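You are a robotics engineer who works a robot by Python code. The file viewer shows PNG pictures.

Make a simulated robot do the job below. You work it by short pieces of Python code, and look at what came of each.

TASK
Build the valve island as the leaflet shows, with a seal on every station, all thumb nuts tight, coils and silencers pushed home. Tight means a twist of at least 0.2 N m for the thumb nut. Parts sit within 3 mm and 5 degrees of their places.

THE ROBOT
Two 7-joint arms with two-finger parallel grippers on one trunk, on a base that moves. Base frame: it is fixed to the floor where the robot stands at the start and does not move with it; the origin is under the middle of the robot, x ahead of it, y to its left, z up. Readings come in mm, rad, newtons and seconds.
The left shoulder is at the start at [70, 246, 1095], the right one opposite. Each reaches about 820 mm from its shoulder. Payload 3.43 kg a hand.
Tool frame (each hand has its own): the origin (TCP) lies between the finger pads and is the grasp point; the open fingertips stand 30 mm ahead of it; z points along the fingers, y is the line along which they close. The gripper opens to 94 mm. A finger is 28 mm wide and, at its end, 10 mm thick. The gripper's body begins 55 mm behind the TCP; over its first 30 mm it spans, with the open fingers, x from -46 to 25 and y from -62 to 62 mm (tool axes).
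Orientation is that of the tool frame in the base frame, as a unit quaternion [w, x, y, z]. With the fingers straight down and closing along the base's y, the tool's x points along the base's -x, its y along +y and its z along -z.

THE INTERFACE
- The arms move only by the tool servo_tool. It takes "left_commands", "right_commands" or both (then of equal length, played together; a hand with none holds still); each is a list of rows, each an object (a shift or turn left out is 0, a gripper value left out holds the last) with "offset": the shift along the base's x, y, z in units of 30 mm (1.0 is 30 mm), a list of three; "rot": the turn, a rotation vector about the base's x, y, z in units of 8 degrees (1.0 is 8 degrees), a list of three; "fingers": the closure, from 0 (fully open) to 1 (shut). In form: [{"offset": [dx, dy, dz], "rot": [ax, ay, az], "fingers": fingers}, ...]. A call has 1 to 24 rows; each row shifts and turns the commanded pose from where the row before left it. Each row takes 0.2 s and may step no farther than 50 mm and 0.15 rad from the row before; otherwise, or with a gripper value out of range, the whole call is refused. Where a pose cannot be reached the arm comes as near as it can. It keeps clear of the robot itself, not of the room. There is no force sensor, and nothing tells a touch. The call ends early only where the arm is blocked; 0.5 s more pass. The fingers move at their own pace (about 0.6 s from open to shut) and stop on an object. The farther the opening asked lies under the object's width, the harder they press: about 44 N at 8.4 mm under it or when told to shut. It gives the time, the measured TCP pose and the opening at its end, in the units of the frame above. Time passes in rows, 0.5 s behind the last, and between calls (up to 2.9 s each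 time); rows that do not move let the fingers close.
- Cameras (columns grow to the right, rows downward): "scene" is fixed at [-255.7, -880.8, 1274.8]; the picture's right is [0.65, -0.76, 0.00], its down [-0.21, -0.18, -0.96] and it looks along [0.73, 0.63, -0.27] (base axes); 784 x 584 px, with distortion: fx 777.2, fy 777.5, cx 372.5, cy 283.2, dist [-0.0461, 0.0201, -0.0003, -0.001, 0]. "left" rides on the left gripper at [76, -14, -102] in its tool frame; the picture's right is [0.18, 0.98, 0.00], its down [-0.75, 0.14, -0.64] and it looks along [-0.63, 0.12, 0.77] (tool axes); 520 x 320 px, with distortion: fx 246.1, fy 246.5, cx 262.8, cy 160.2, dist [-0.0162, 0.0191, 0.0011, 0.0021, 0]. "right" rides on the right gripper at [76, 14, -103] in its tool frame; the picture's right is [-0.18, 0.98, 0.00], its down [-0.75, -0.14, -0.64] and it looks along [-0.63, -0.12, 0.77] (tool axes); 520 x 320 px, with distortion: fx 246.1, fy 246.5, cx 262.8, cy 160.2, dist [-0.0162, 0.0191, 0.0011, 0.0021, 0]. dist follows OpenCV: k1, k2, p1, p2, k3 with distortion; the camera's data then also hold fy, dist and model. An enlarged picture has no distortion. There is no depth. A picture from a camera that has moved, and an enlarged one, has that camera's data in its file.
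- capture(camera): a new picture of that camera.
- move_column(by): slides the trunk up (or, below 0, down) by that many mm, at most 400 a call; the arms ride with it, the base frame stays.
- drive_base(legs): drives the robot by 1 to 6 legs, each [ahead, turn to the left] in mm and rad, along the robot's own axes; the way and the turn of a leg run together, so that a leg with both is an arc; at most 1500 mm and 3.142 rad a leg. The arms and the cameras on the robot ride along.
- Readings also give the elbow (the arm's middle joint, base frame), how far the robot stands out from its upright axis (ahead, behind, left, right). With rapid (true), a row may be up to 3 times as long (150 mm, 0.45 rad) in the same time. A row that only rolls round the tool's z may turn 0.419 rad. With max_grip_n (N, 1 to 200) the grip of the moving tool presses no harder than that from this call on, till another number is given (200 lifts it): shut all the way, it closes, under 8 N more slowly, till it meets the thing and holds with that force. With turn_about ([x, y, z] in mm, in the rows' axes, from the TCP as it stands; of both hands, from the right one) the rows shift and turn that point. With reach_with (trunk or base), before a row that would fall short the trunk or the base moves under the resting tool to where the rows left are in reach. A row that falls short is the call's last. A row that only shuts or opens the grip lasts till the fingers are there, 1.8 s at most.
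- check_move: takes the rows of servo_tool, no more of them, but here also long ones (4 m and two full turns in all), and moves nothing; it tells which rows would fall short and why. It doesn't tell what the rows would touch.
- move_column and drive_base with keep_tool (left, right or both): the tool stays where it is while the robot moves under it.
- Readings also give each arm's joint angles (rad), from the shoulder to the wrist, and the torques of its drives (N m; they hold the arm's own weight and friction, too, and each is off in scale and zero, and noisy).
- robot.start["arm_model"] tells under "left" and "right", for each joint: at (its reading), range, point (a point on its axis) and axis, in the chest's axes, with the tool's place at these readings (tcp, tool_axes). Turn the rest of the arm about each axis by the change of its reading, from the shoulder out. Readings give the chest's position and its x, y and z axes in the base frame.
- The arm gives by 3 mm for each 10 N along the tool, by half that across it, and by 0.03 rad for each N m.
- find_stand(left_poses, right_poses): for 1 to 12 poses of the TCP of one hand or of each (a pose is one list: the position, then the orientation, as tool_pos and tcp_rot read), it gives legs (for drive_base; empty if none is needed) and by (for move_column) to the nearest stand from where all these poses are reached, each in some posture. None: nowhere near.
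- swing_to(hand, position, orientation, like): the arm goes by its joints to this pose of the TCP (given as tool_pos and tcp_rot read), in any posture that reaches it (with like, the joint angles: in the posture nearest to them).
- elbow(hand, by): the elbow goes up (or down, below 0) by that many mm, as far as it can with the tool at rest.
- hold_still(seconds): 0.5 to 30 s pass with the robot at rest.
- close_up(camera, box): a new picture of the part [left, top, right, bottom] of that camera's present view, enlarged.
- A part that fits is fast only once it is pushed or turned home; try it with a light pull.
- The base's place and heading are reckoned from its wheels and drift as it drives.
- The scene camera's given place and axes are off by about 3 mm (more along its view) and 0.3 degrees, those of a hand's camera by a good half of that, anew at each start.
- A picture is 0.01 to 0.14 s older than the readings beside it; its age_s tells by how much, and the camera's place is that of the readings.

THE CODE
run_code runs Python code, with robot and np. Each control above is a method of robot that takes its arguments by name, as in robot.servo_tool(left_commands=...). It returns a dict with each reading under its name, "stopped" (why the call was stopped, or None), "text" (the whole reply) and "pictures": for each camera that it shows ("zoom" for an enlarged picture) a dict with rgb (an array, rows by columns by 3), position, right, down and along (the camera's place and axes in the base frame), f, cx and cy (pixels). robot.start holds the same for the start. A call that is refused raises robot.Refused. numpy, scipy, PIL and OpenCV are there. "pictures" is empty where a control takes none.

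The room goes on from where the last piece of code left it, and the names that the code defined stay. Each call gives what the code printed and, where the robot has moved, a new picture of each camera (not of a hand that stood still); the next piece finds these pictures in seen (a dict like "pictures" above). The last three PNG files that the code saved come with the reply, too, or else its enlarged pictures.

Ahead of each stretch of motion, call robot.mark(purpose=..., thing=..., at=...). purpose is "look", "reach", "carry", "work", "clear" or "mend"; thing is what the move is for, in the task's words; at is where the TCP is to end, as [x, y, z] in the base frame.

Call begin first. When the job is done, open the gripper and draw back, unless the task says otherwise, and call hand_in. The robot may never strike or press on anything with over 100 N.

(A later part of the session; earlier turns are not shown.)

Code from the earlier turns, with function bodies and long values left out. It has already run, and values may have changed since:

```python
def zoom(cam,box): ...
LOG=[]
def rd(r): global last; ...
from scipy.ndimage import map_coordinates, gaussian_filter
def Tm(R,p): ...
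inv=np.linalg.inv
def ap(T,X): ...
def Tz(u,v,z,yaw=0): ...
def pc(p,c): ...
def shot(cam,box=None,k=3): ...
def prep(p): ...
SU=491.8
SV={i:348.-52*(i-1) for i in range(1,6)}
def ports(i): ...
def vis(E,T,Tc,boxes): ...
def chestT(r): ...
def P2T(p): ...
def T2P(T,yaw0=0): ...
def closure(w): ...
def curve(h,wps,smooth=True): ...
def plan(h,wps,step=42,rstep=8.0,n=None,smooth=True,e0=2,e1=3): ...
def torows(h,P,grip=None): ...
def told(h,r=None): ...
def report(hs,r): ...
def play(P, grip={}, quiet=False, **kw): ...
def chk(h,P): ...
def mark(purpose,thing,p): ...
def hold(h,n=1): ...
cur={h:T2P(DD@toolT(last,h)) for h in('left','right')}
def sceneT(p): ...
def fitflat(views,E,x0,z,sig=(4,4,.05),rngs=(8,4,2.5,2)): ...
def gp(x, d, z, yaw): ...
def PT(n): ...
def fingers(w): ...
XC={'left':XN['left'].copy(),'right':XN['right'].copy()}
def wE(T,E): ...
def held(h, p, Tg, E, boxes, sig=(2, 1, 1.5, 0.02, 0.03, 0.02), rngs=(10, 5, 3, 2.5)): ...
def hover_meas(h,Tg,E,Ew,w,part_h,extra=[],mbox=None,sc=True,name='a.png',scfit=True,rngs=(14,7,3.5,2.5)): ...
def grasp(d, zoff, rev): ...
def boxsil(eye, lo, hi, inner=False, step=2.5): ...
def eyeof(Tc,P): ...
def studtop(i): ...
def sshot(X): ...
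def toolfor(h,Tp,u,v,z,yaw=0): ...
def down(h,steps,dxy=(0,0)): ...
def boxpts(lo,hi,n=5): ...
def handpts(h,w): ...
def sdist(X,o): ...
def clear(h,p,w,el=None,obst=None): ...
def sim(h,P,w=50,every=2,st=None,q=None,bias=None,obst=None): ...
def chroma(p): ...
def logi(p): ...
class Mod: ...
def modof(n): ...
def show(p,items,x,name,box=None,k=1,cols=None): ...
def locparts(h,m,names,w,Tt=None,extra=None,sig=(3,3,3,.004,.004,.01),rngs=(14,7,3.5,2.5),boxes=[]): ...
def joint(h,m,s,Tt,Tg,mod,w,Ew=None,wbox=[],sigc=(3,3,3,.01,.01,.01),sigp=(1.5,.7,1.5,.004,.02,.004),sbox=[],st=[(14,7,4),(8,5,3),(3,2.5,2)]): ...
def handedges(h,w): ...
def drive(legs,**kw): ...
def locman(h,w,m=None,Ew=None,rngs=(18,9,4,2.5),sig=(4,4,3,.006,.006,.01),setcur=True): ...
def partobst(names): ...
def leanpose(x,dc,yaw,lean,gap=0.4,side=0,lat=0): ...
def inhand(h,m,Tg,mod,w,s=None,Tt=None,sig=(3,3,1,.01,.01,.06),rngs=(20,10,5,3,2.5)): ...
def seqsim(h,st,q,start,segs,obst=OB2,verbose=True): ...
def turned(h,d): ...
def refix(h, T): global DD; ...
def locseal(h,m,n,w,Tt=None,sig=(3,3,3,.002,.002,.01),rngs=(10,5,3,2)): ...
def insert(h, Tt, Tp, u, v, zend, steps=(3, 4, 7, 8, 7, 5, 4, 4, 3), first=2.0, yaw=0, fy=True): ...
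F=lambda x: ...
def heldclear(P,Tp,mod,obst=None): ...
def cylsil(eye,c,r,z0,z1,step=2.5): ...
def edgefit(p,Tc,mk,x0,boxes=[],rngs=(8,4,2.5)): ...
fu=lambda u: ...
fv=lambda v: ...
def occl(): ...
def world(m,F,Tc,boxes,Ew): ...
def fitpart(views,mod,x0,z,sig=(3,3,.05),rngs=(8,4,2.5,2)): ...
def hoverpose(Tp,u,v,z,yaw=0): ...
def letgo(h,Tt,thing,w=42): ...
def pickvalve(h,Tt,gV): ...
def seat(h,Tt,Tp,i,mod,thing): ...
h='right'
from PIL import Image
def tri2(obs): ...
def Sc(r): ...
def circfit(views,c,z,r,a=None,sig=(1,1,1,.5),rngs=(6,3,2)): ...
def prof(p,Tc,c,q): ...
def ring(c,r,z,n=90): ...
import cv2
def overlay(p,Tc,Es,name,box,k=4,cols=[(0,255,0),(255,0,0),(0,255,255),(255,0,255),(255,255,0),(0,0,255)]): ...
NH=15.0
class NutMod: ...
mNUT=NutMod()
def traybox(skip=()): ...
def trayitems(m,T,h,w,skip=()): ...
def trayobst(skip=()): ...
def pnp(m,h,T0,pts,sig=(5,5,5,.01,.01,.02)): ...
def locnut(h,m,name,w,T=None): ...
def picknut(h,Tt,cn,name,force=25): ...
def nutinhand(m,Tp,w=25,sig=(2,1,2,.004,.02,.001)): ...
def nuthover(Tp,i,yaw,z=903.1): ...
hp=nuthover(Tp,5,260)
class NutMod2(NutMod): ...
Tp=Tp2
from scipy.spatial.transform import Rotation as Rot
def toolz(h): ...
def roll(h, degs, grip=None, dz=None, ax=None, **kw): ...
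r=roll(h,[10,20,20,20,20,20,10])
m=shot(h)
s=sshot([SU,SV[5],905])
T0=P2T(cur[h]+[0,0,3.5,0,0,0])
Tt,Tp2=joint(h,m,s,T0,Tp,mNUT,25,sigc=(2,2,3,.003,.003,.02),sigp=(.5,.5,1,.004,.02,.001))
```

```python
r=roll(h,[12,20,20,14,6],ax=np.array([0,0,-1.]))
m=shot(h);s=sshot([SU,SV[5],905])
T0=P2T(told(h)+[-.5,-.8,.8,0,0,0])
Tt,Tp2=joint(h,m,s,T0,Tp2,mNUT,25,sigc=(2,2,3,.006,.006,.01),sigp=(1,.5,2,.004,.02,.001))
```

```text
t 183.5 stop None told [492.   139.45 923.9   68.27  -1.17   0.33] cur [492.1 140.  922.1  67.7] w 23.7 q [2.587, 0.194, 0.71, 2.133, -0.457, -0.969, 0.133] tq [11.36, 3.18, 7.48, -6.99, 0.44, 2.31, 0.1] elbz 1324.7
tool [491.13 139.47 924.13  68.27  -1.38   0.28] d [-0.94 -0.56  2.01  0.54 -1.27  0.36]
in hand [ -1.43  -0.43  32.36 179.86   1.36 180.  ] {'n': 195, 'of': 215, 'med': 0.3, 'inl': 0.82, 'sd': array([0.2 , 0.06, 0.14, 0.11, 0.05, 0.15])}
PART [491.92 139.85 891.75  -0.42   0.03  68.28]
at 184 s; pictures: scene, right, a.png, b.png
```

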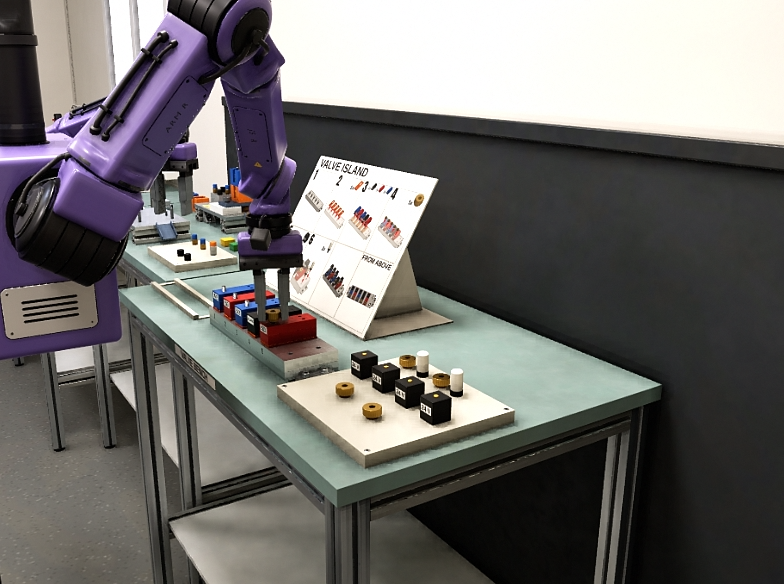

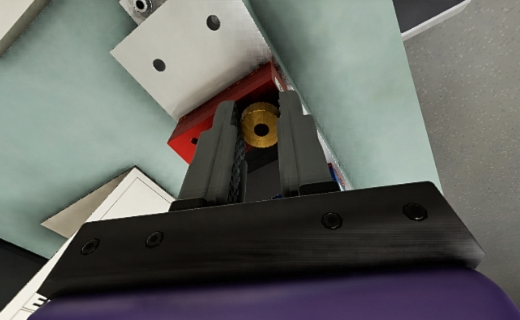

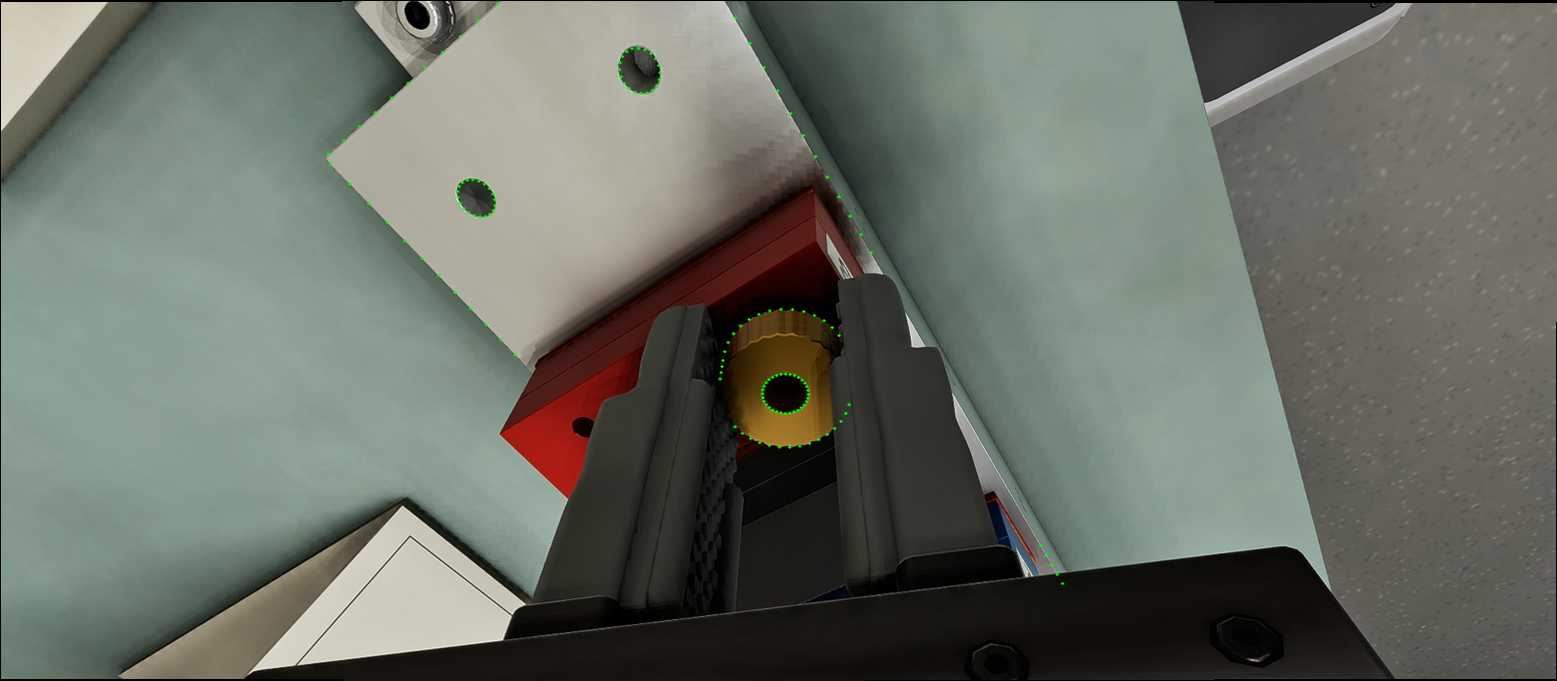

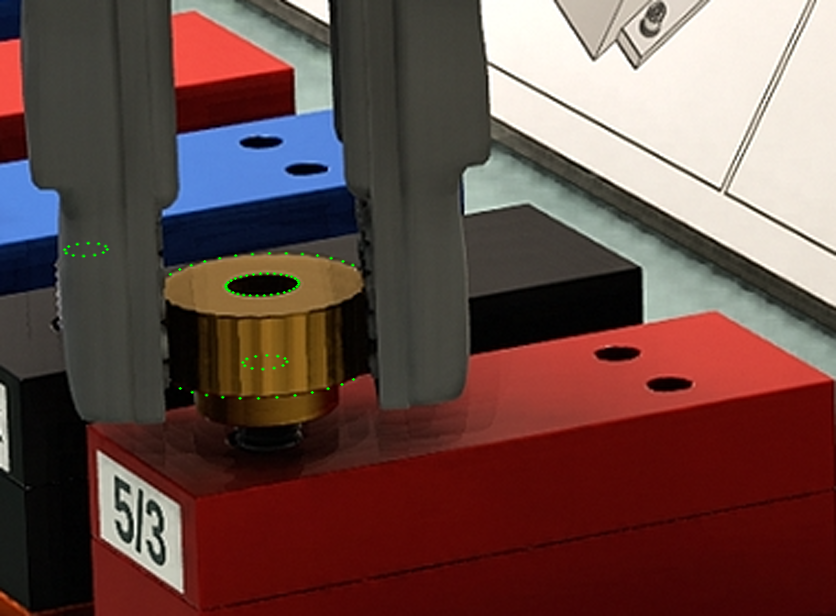

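```python
ZD=np.array([0,0,-1.])
def chkroll(h,degs):
    r=robot.check_move(**{h+'_commands':[{'rot':[0,0,-d/8.]} for d in degs]});print(r['text'][:500])
chkroll(h,[21]*9)
r=roll(h,[14,23,23,23,23,23,23,16],ax=ZD)
m=shot(h);s=sshot([SU,SV[5],905])
T0=P2T(told(h)+[-.5,-.5,.5,0,0,0])
Tt,Tp2=joint(h,m,s,T0,Tp2,mNUT,25,sigc=(2,2,3,.006,.006,.01),sigp=(1,.5,2,.004,.02,.001))
```

```text
every row is in reach
t 185.7 stop None told [ 492.64  140.8   922.5  -100.07   -0.57    0.05] cur [ 492.1  140.   922.1 -100.3] w 23.7 q [2.855, -0.182, 0.501, 2.143, 0.243, -0.764, 2.396] tq [10.33, 5.09, 1.58, -6.53, 0.31, 0.59, 0.1] elbz 1357.3
tool [492.26 140.28 923.6  -99.91  -0.87   0.31] d [ 0.19  0.25  1.49  0.36 -0.76  0.39]
in hand [ -1.1   -0.39  32.33 179.94   0.25 180.  ] {'n': 169, 'of': 236, 'med': 0.23, 'inl': 0.93, 'sd': array([0.06, 0.05, 0.11, 0.08, 0.05, 0.1 ])}
PART [491.6  139.78 891.26  -0.37   0.62 -99.91]
at 186 s; pictures: scene, right, a.png, b.png
```

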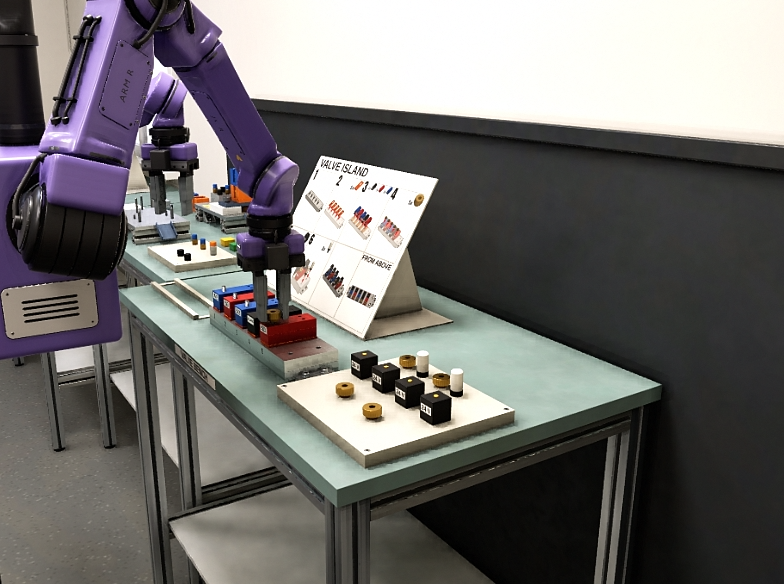

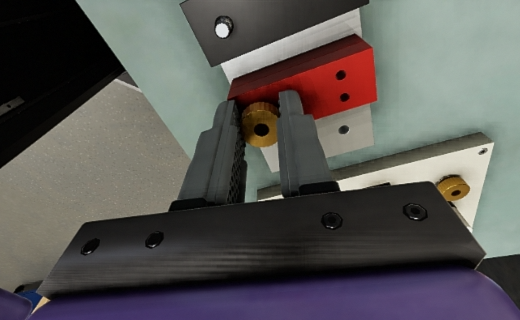

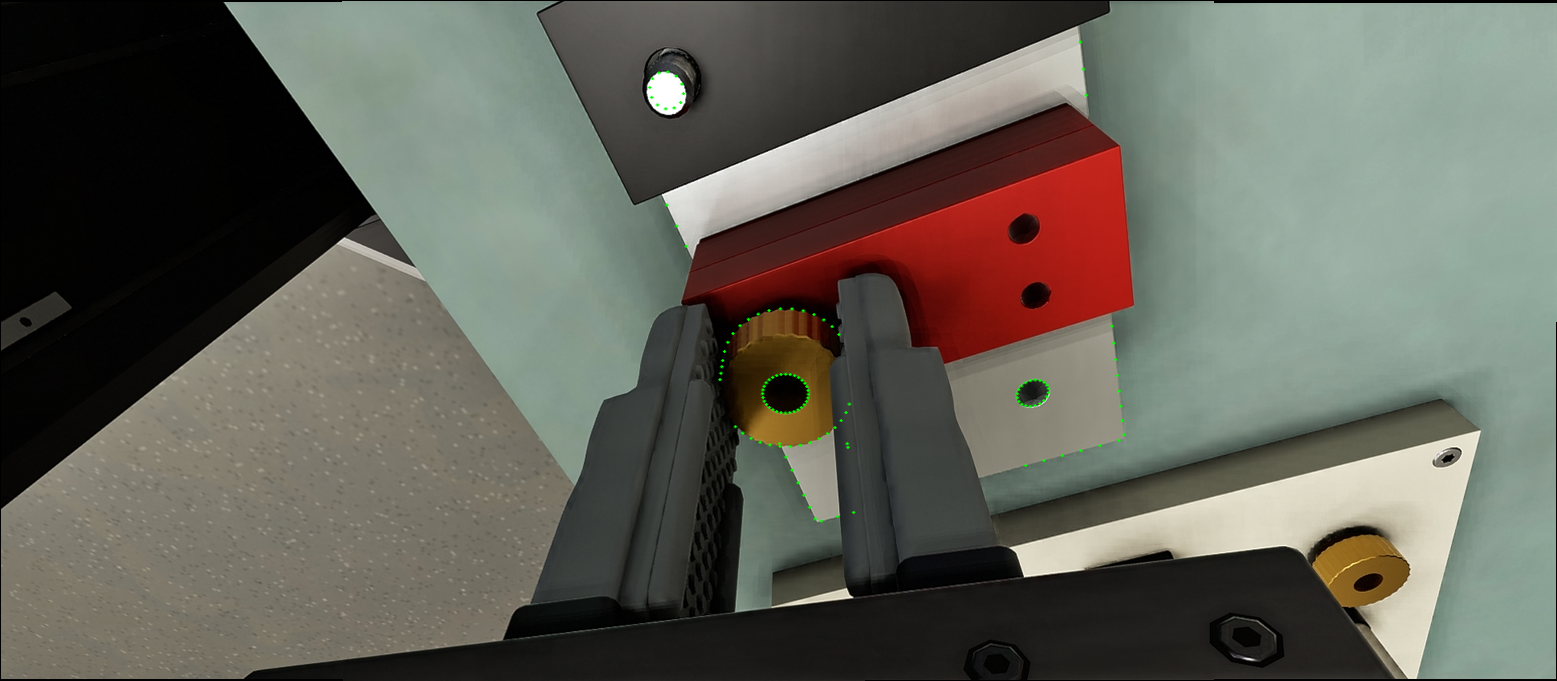

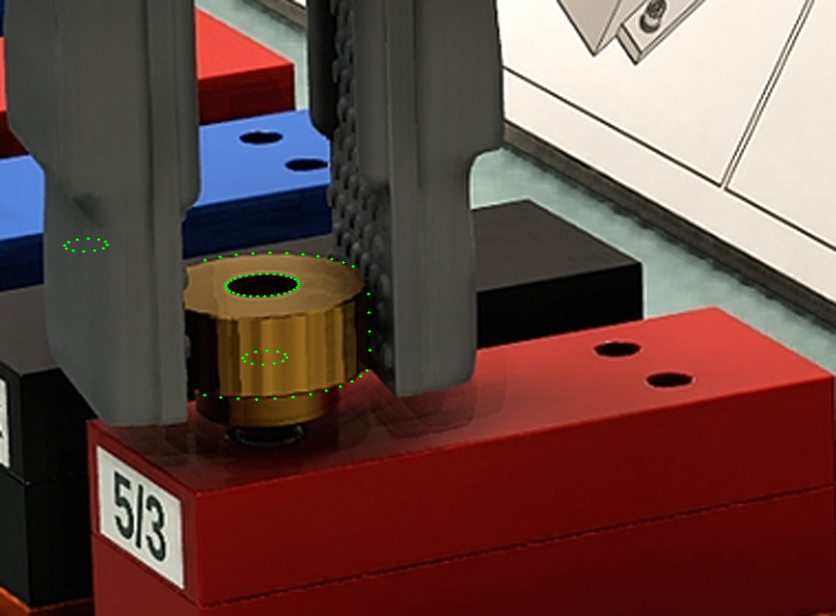

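```python
def ramp(total,vmax=23.5,a=(10,18)):
    s=np.sign(total);T=abs(total);a=np.array(a,float);mid=T-2*a.sum()
    if mid<=0: 
        n=max(1,int(np.ceil(T/16)));return s*np.ones(n)*T/n
    n=int(np.ceil(mid/vmax));return s*np.r_[a,np.ones(n)*mid/n,a[::-1]]
def yawrows(p0,degs):
    P=np.array([p0]*len(degs),float);P[:,3]+=np.cumsum(degs);return P
cur[h][4]=-0.7;cur[h][5]=0.1
p1=cur[h].copy();p1[3]+=8;p1[4:]=0
P=np.r_[[cur[h]],[p1],yawrows(p1,np.r_[18,[23.3]*14,14,4])];print(P[-1])
r=play({h:P},grip={h:{0:36}});print(r[h+'_joint torques'])
m=shot(h);s=sshot([SU,SV[5],905])
T0=P2T(told(h)+[-.5,-.5,.5,0,0,0])
Tt,Tp2=joint(h,m,s,T0,inv(T0)@Tz(SU,SV[5],891.3),mNUT,36,sigc=(2,2,3,.006,.006,.01),sigp=(2,2,2,.01,.01,.001))
```

```text
[492.08 140.03 922.12 269.93   0.     0.  ]
right t 190.4 cmd [492.08 140.03 922.12 269.93   0.     0.  ] | read-cmd [ 0.5   0.95 -0.42  0.17  0.07 -0.09] w 36.3 q [1.709, 0.644, 1.496, 2.14, -0.894, -1.838, -2.688] elb [ 426. -189. 1130.]
[13.44, -0.35, 8.91, -1.9, 0.06, 0.11, -0.02]
tool [492.9  140.59 922.98 270.06  -0.28   0.17] d [ 0.82  0.56  0.87  0.13 -0.28  0.17]
in hand [  -1.01   -0.93   31.73 -179.72    0.64   90.1 ] {'n': 177, 'of': 242, 'med': 0.25, 'inl': 0.85, 'sd': array([0.05, 0.06, 0.12, 0.05, 0.09, 0.11])}
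PART [491.88 139.74 891.25   0.56  -0.47  -0.05]
at 190 s; pictures: scene, right, a.png, b.png
```

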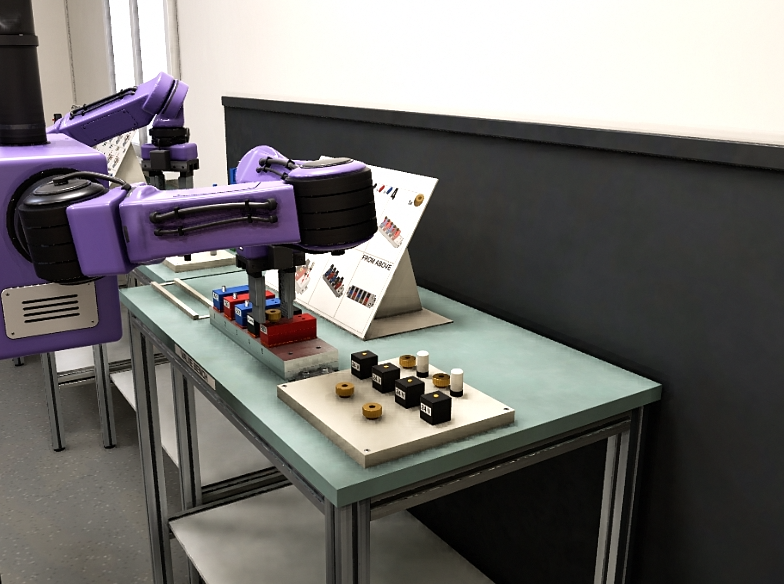

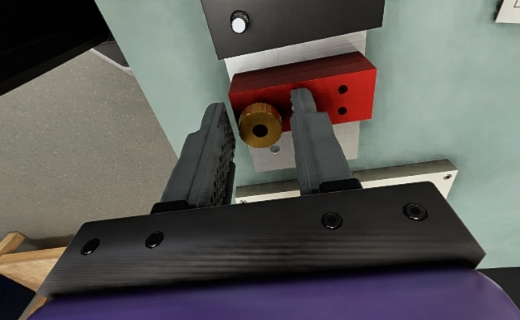

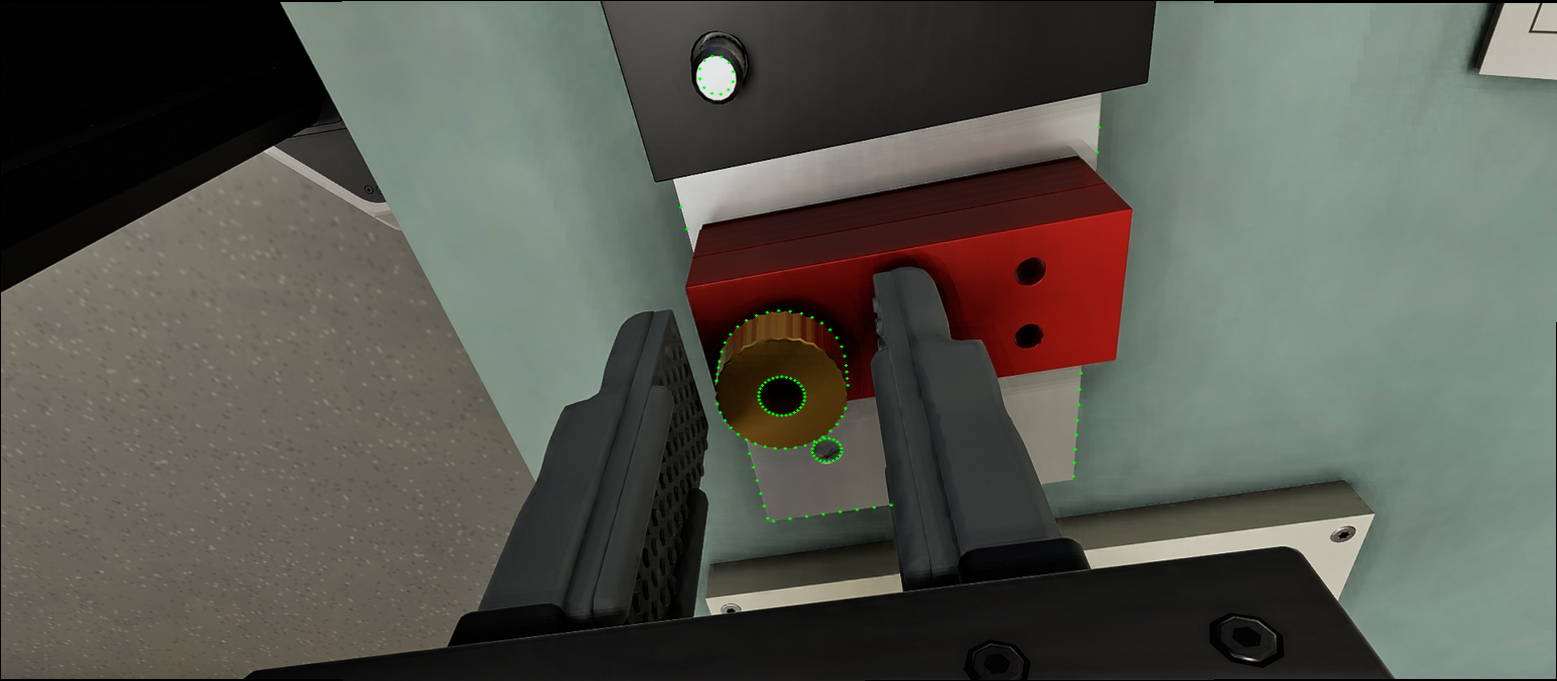

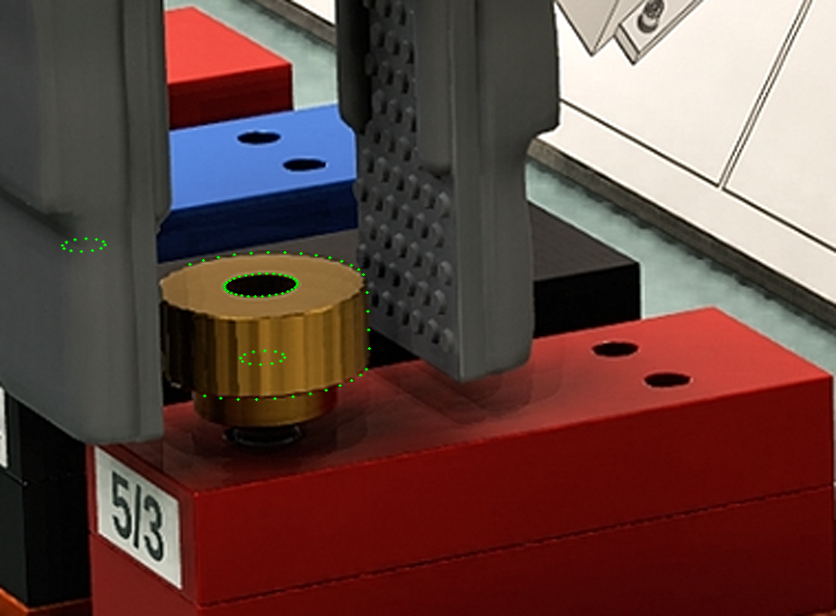

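```python
def stroke(h,deg,**kw):
    P=np.r_[[cur[h]],yawrows(cur[h],ramp(-deg))]
    r=play({h:P},grip={h:{0:0}},**kw);print('tq',r[h+'_joint torques']);return r
def rewind(h,deg):
    P=np.r_[[cur[h]],yawrows(cur[h],ramp(deg))]
    r=play({h:P},grip={h:{0:36}});print('tq',r[h+'_joint torques']);return r
def nutlook(i,z,w):
    m=shot(h);s=sshot([SU,SV[i],905])
    T0=P2T(told(h)+OFF)
    Tt,Tp=joint(h,m,s,T0,inv(T0)@Tz(SU,SV[i],z),mNUT,w,sigc=(2,2,3,.006,.006,.01),sigp=(2,2,2,.01,.01,.001))
    return Tt,Tp
OFF=np.array([0,-.4,1.1,0,0,0])
print(ramp(-370))
r=stroke(h,370)
Tt,Tp2=nutlook(5,890,25)
```

```text
[-10.   -18.   -22.43 -22.43 -22.43 -22.43 -22.43 -22.43 -22.43 -22.43 -22.43 -22.43 -22.43 -22.43 -22.43 -22.43 -18.   -10.  ]
right t 195.2 cmd [ 492.08  140.03  922.12 -100.07    0.      0.  ] | read-cmd [-1.13 -1.22 -1.52  0.09 -0.06  0.1 ] w 23.0 q [2.817, -0.131, 0.522, 2.142, 0.117, -0.766, 2.499] elb [ 297.   22. 1358.]
tq [12.48, 5.65, 1.34, -8.77, 0.12, 0.99, 0.07]
tool [492.04 138.74 921.6  -99.94  -0.28   0.38] d [-0.04 -1.29 -0.52  0.13 -0.28  0.38]
in hand [   0.79   -0.33   31.56 -179.76    0.25   80.02] {'n': 175, 'of': 236, 'med': 0.22, 'inl': 0.91, 'sd': array([0.05, 0.05, 0.11, 0.06, 0.07, 0.1 ])}
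PART [491.67 139.76 890.04   0.58   0.07   0.04]
at 195 s; pictures: scene, right, a.png, b.png
```

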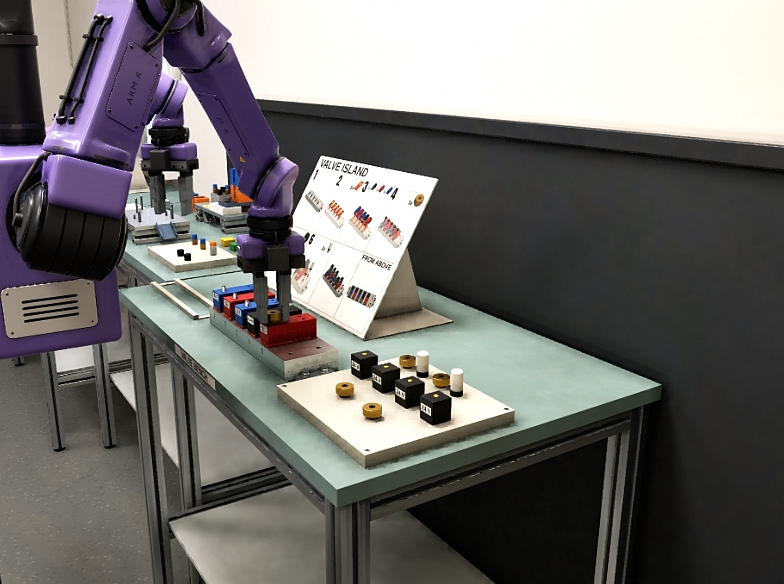

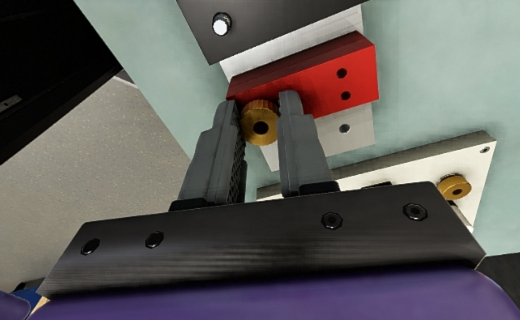

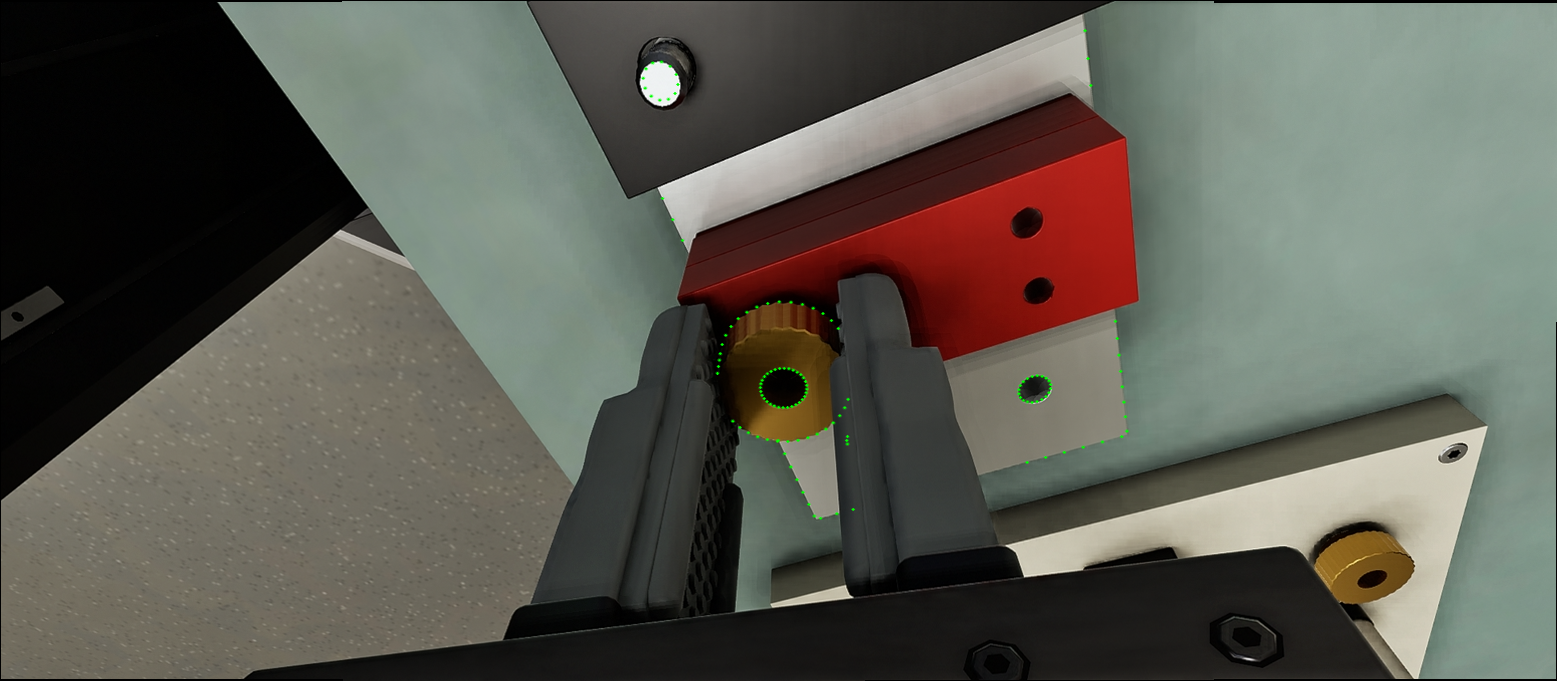

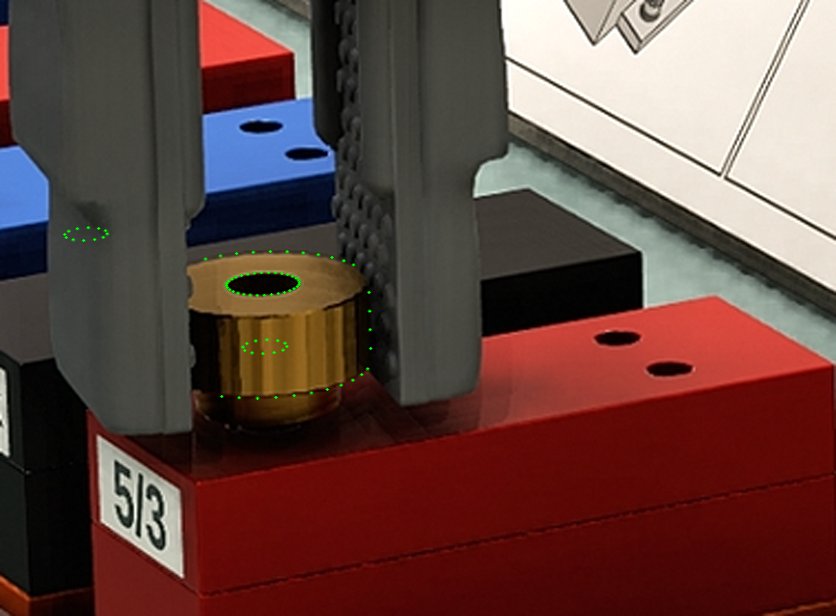

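```python
r=rewind(h,370)
r=stroke(h,370)
Tt,Tp2=nutlook(5,888.8,25)
```

```text
right t 199.8 cmd [492.08 140.03 922.12 269.93   0.     0.  ] | read-cmd [ 0.87  1.8  -0.92  0.17  0.16 -0.02] w 36.4 q [1.676, 0.642, 1.513, 2.14, -0.909, -1.855, -2.674] elb [ 420. -186. 1120.]
tq [13.84, 0.66, 9.3, -1.35, 0.04, 0.15, -0.03]
right t 204.8 cmd [ 492.08  140.03  922.12 -100.07    0.      0.  ] | read-cmd [ 0.21 -0.49 -1.42  0.25  0.14  0.22] w 23.3 q [2.813, -0.124, 0.525, 2.142, 0.101, -0.77, 2.515] elb [ 299.   19. 1358.]
tq [12.82, 5.93, 1.93, -9.02, 0.14, 1.09, 0.1]
tool [492.03 138.83 921.32 -99.94  -0.15   0.33] d [-0.05 -1.2  -0.8   0.13 -0.15  0.33]
in hand [   0.79   -0.35   32.56 -179.54    0.23   80.18] {'n': 174, 'of': 236, 'med': 0.22, 'inl': 0.94, 'sd': array([0.05, 0.06, 0.11, 0.06, 0.07, 0.1 ])}
PART [491.65 139.78 888.77   0.66   0.07  -0.12]
at 205 s; pictures: scene, a.png, b.png
```

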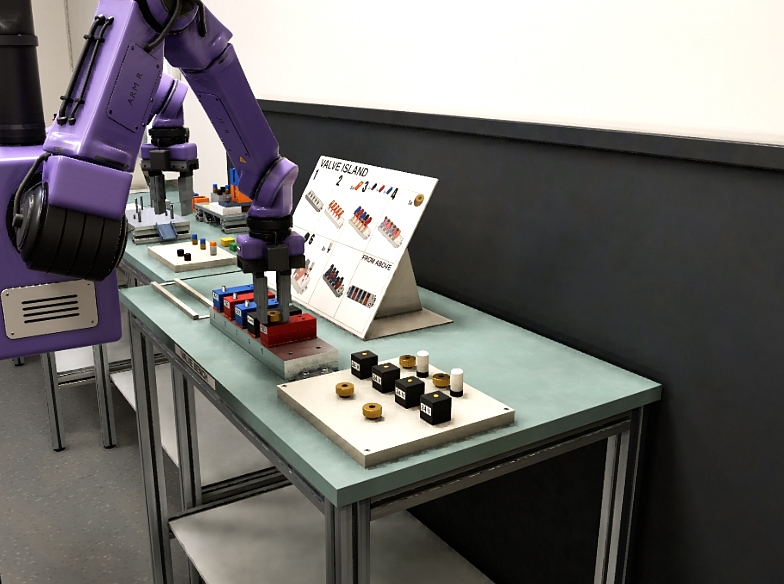

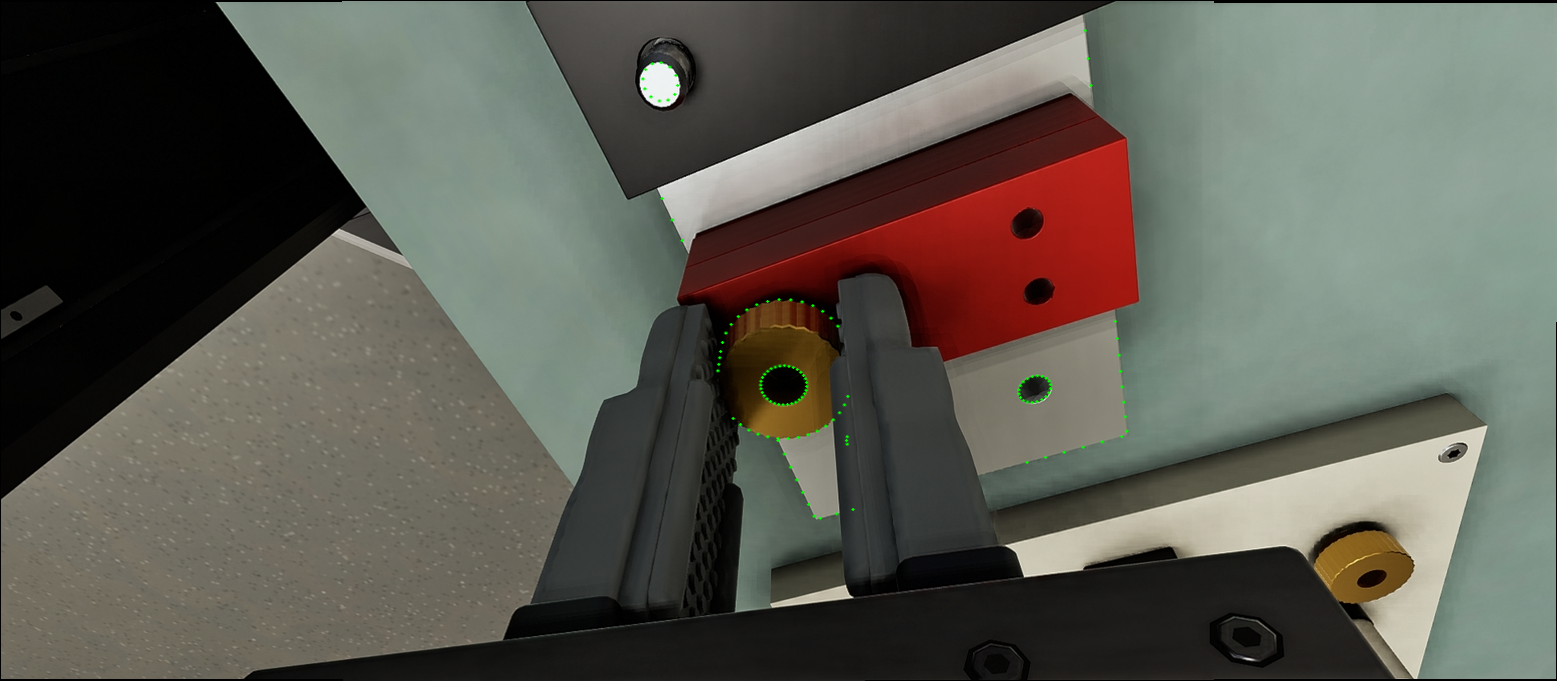

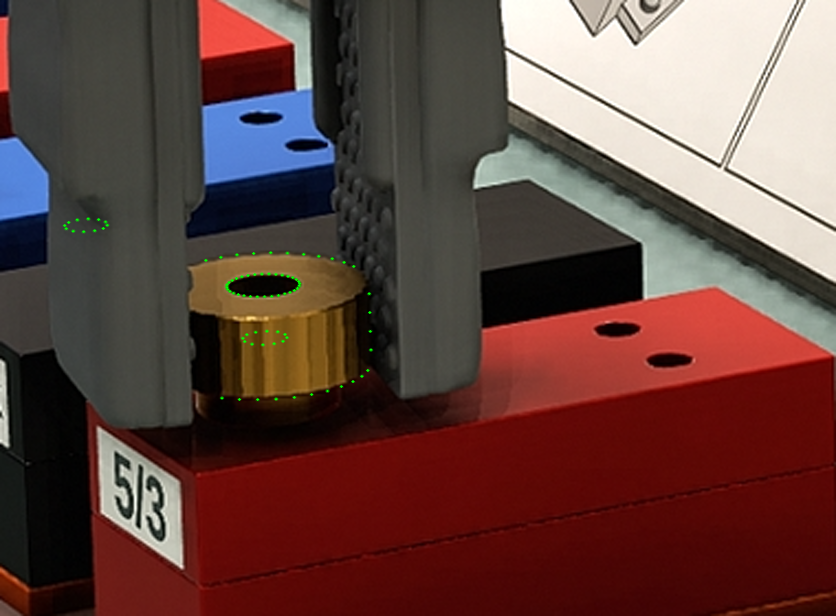

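```python
r=rewind(h,376)
r=stroke(h,286)
tot=360+370+370+286;print(tot)
```

```text
right t 209.5 cmd [492.08 140.03 922.12 275.93   0.     0.  ] | read-cmd [ 1.2   2.42 -0.72  0.2  -0.    0.  ] w 36.3 q [1.651, 0.642, 1.534, 2.136, -0.913, -1.874, -2.772] elb [ 424. -187. 1117.]
tq [14.26, -0.3, 8.97, -1.46, 0.04, 0.19, 0.02]
right t 213.7 cmd [492.08 140.03 922.12 -10.07   0.     0.  ] | read-cmd [-1.74 -0.26 -2.82  0.2  -0.25  0.41] w 23.6 q [2.552, 0.222, 0.719, 2.142, -0.51, -0.955, 1.522] elb [ 357.  -80. 1326.]
tq [15.06, 3.24, 5.66, -8.95, -0.61, 1.06, 0.09]
1386
at 214 s; pictures: scene, right
```

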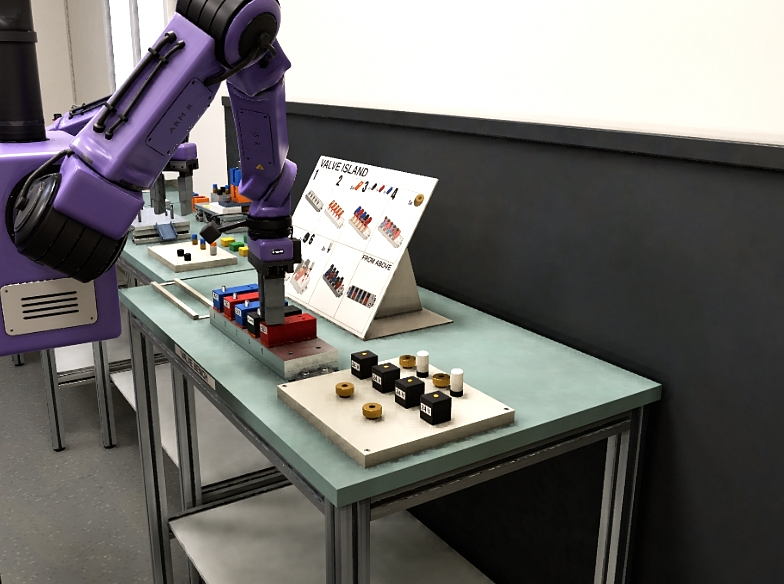

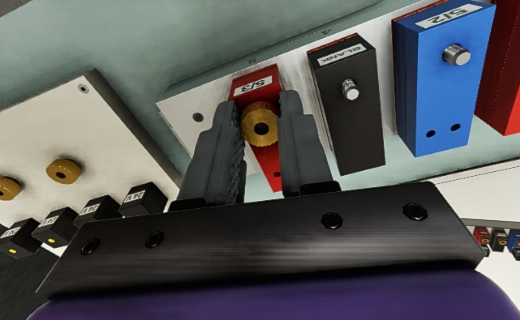

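```python
def nutzoom(): return zoom(h,[217,100,304,153])['rgb']
ims=[nutzoom()]
for k in range(3):
    r=play({h:yawrows(cur[h],[-15,-15])});tot+=30;print(tot,'tq',r[h+'_joint torques'])
    ims.append(nutzoom())
    if r[h+'_joint torques'][6]>0.25 or r['stopped']: break
Image.fromarray(np.hstack([i[:,100:420] for i in ims])).save('a.png')
```

```text
right t 214.6 cmd [492.08 140.03 922.12 -40.07   0.     0.  ] | read-cmd [-1.41  0.37 -2.92  0.19 -0.09  0.31] w 23.6 q [2.642, 0.113, 0.646, 2.14, -0.349, -0.86, 1.876] elb [ 339.  -47. 1341.]
1416 tq [13.37, 3.72, 3.83, -8.14, -0.45, 0.9, 0.08]
right t 215.6 cmd [492.08 140.03 922.12 -70.07   0.     0.  ] | read-cmd [-0.82  1.49 -2.22  0.24 -0.09  0.4 ] w 23.6 q [2.716, 0.007, 0.586, 2.14, -0.169, -0.794, 2.225] elb [ 326.  -19. 1354.]
1446 tq [13.65, 4.58, 2.05, -8.33, -0.25, 0.55, 0.15]
right t 216.6 cmd [ 492.08  140.03  922.12 -100.07    0.      0.  ] | read-cmd [ 0.59  2.34 -2.02  0.5  -0.2  -0.12] w 23.6 q [2.791, -0.112, 0.532, 2.143, 0.058, -0.749, 2.538] elb [ 306.   16. 1361.]
1476 tq [12.71, 5.46, 0.35, -7.24, -0.2, 0.53, 0.13]
at 217 s; pictures: scene, right, a.png
```

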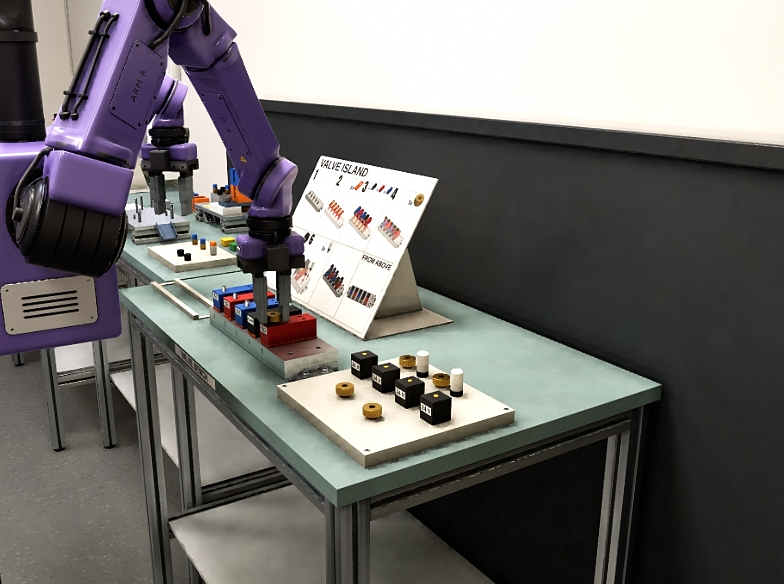

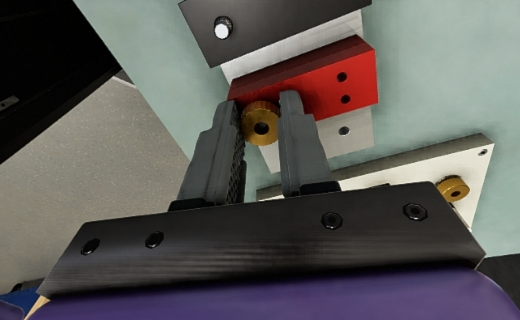

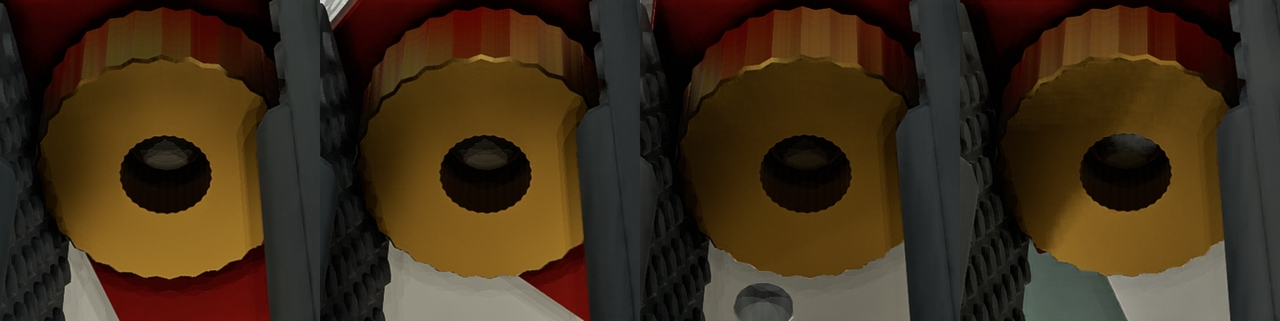

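```python
Tt,Tp2=nutlook(5,887.5,25)
print([robot.capture(camera=h).get(h+'_joint torques') for k in range(4)])
r=play({h:yawrows(cur[h],[-12,-12])});tot+=24;print(tot,'tq',r[h+'_joint torques'])
ims.append(nutzoom())
Image.fromarray(np.hstack([i[:,100:420] for i in ims[-2:]])).save('a.png')
```

```text
tool [492.56 141.04 920.79 -99.75   0.14   0.25] d [ 0.48  1.01 -1.33  0.32  0.14  0.25]
in hand [  -0.67   -0.36   33.47 -179.37    0.11   80.44] {'n': 174, 'of': 237, 'med': 0.19, 'inl': 0.94, 'sd': array([0.06, 0.06, 0.12, 0.06, 0.08, 0.11])}
PART [491.93 140.39 887.32   0.54   0.16  -0.18]
[None, None, None, None]
right t 218.1 cmd [ 492.08  140.03  922.12 -124.07    0.      0.  ] | read-cmd [ 1.66  1.94 -2.02  0.42 -0.15  0.07] w 23.6 q [2.84, -0.192, 0.501, 2.142, 0.225, -0.744, 2.817] elb [ 294.   39. 1362.]
1500 tq [11.73, 6.02, 0.79, -6.71, 0.01, 0.28, 0.03]
at 218 s; pictures: scene, right, b.png, a.png
```

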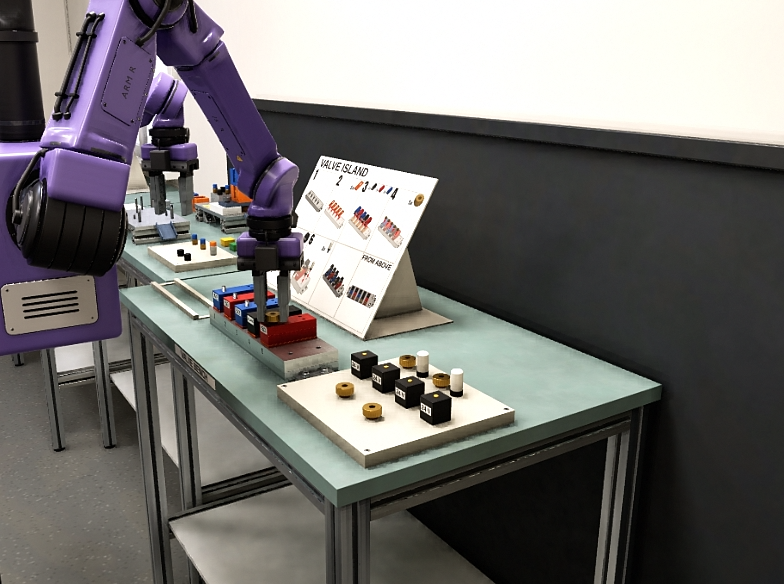

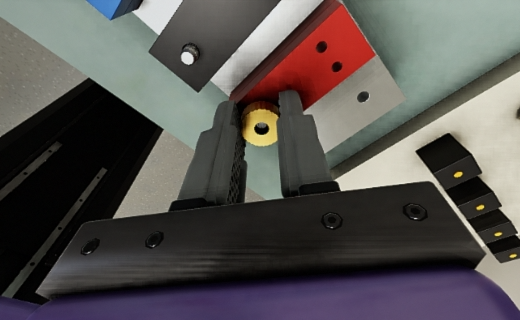

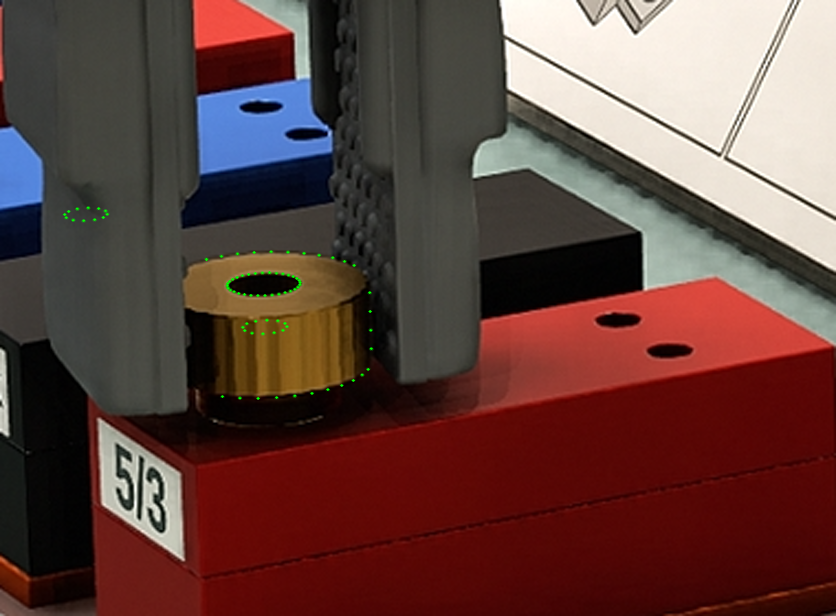

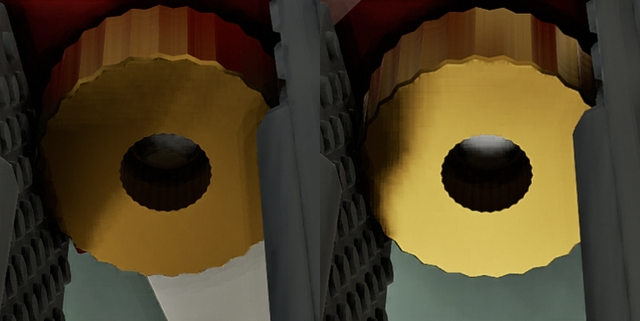

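```python
z=zoom(h,[217,100,304,153]);print(z['rgb'].shape,z['f'],z['cx'],z['cy'])
def unwrap(rgb,z,Tp,r0=10.5,r1=14,zz=NH,n=720):
    a=np.radians(np.arange(n)*360/n);rr=np.arange(r0,r1,0.05)
    Pt=np.stack([np.outer(rr,np.cos(a)),np.outer(rr,np.sin(a)),np.full((len(rr),n),zz)],-1).reshape(-1,3)
    q=pc(z,ap(inv(XC[h])@Tp,Pt))
    return np.stack([map_coordinates(rgb[...,k].astype(float),[q[:,1],q[:,0]],order=1).reshape(len(rr),n) for k in range(3)],-1)
Tq=Tm(np.diag([-1.,1,-1]),Tp2[:3,3])
U_=[unwrap(i,z,Tq) for i in ims]
im=np.vstack([np.clip((u/u.max())**.6*255,0,255) for u in U_]).astype(np.uint8)
Image.fromarray(cv2.resize(im,None,fx=2,fy=2,interpolation=cv2.INTER_CUBIC)).save('a.png')
print(LOG[-1]['text'] if 'text' in LOG[-1] else '')
```

```text
(321, 520, 3) 1468.1 273.9 361.8
at 218 s; pictures: a.png
```

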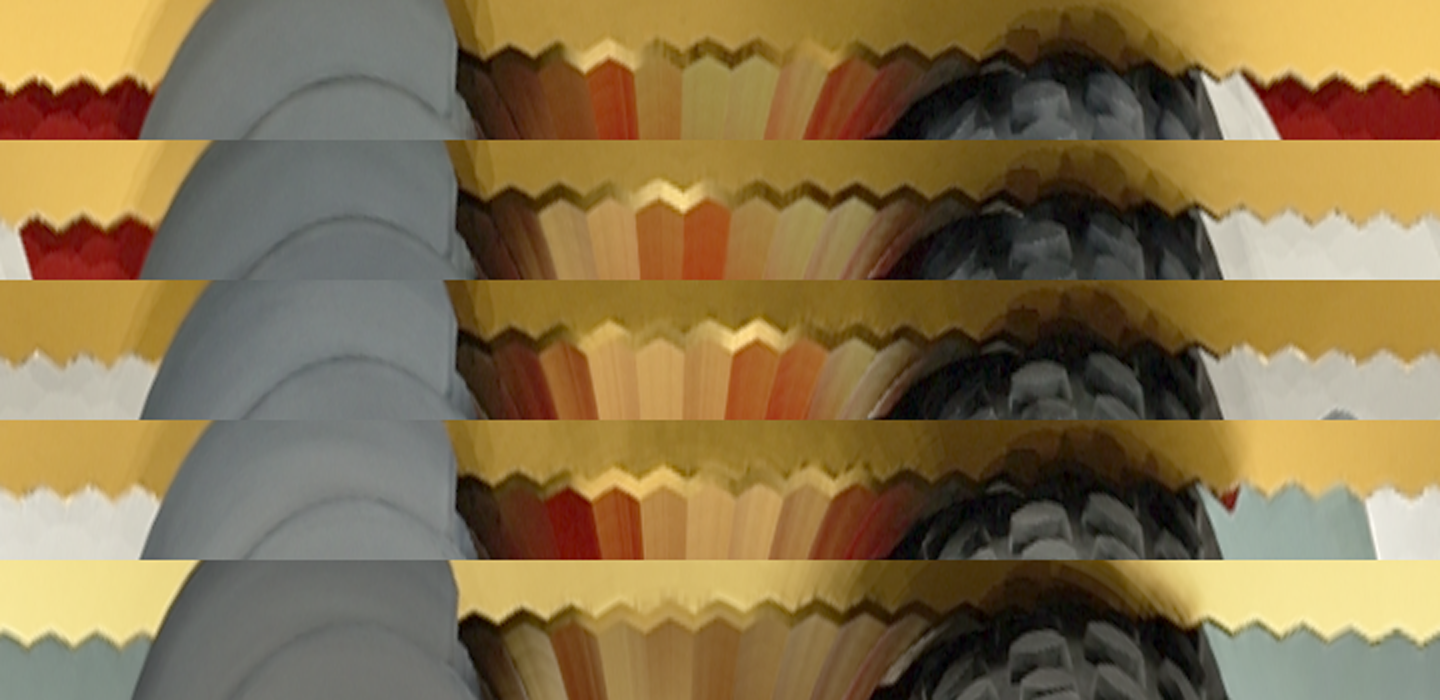

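```python
r=play({h:np.r_[hold(h,2),yawrows(cur[h],[-7])]},grip={h:{0:0}},max_grip_n=200);tot+=7;print(tot,'tq',r[h+'_joint torques'])
ims.append(nutzoom())
U_=[unwrap(i,z,Tq) for i in ims[-3:]]
im=np.vstack([np.clip((u/u.max())**.6*255,0,255) for u in U_]).astype(np.uint8)
Image.fromarray(cv2.resize(im,None,fx=2,fy=2,interpolation=cv2.INTER_CUBIC)).save('a.png')
```

```text
right t 219.2 cmd [ 492.08  140.03  922.12 -131.07    0.      0.  ] | read-cmd [ 1.91  1.81 -2.02  0.68 -0.25  0.05] w 23.1 q [2.855, -0.218, 0.494, 2.143, 0.278, -0.747, 2.894] elb [ 286.   47. 1362.]
1507 tq [12.13, 6.83, 1.05, -7.42, 0.51, 0.32, 0.23]
at 219 s; pictures: scene, right, a.png
```

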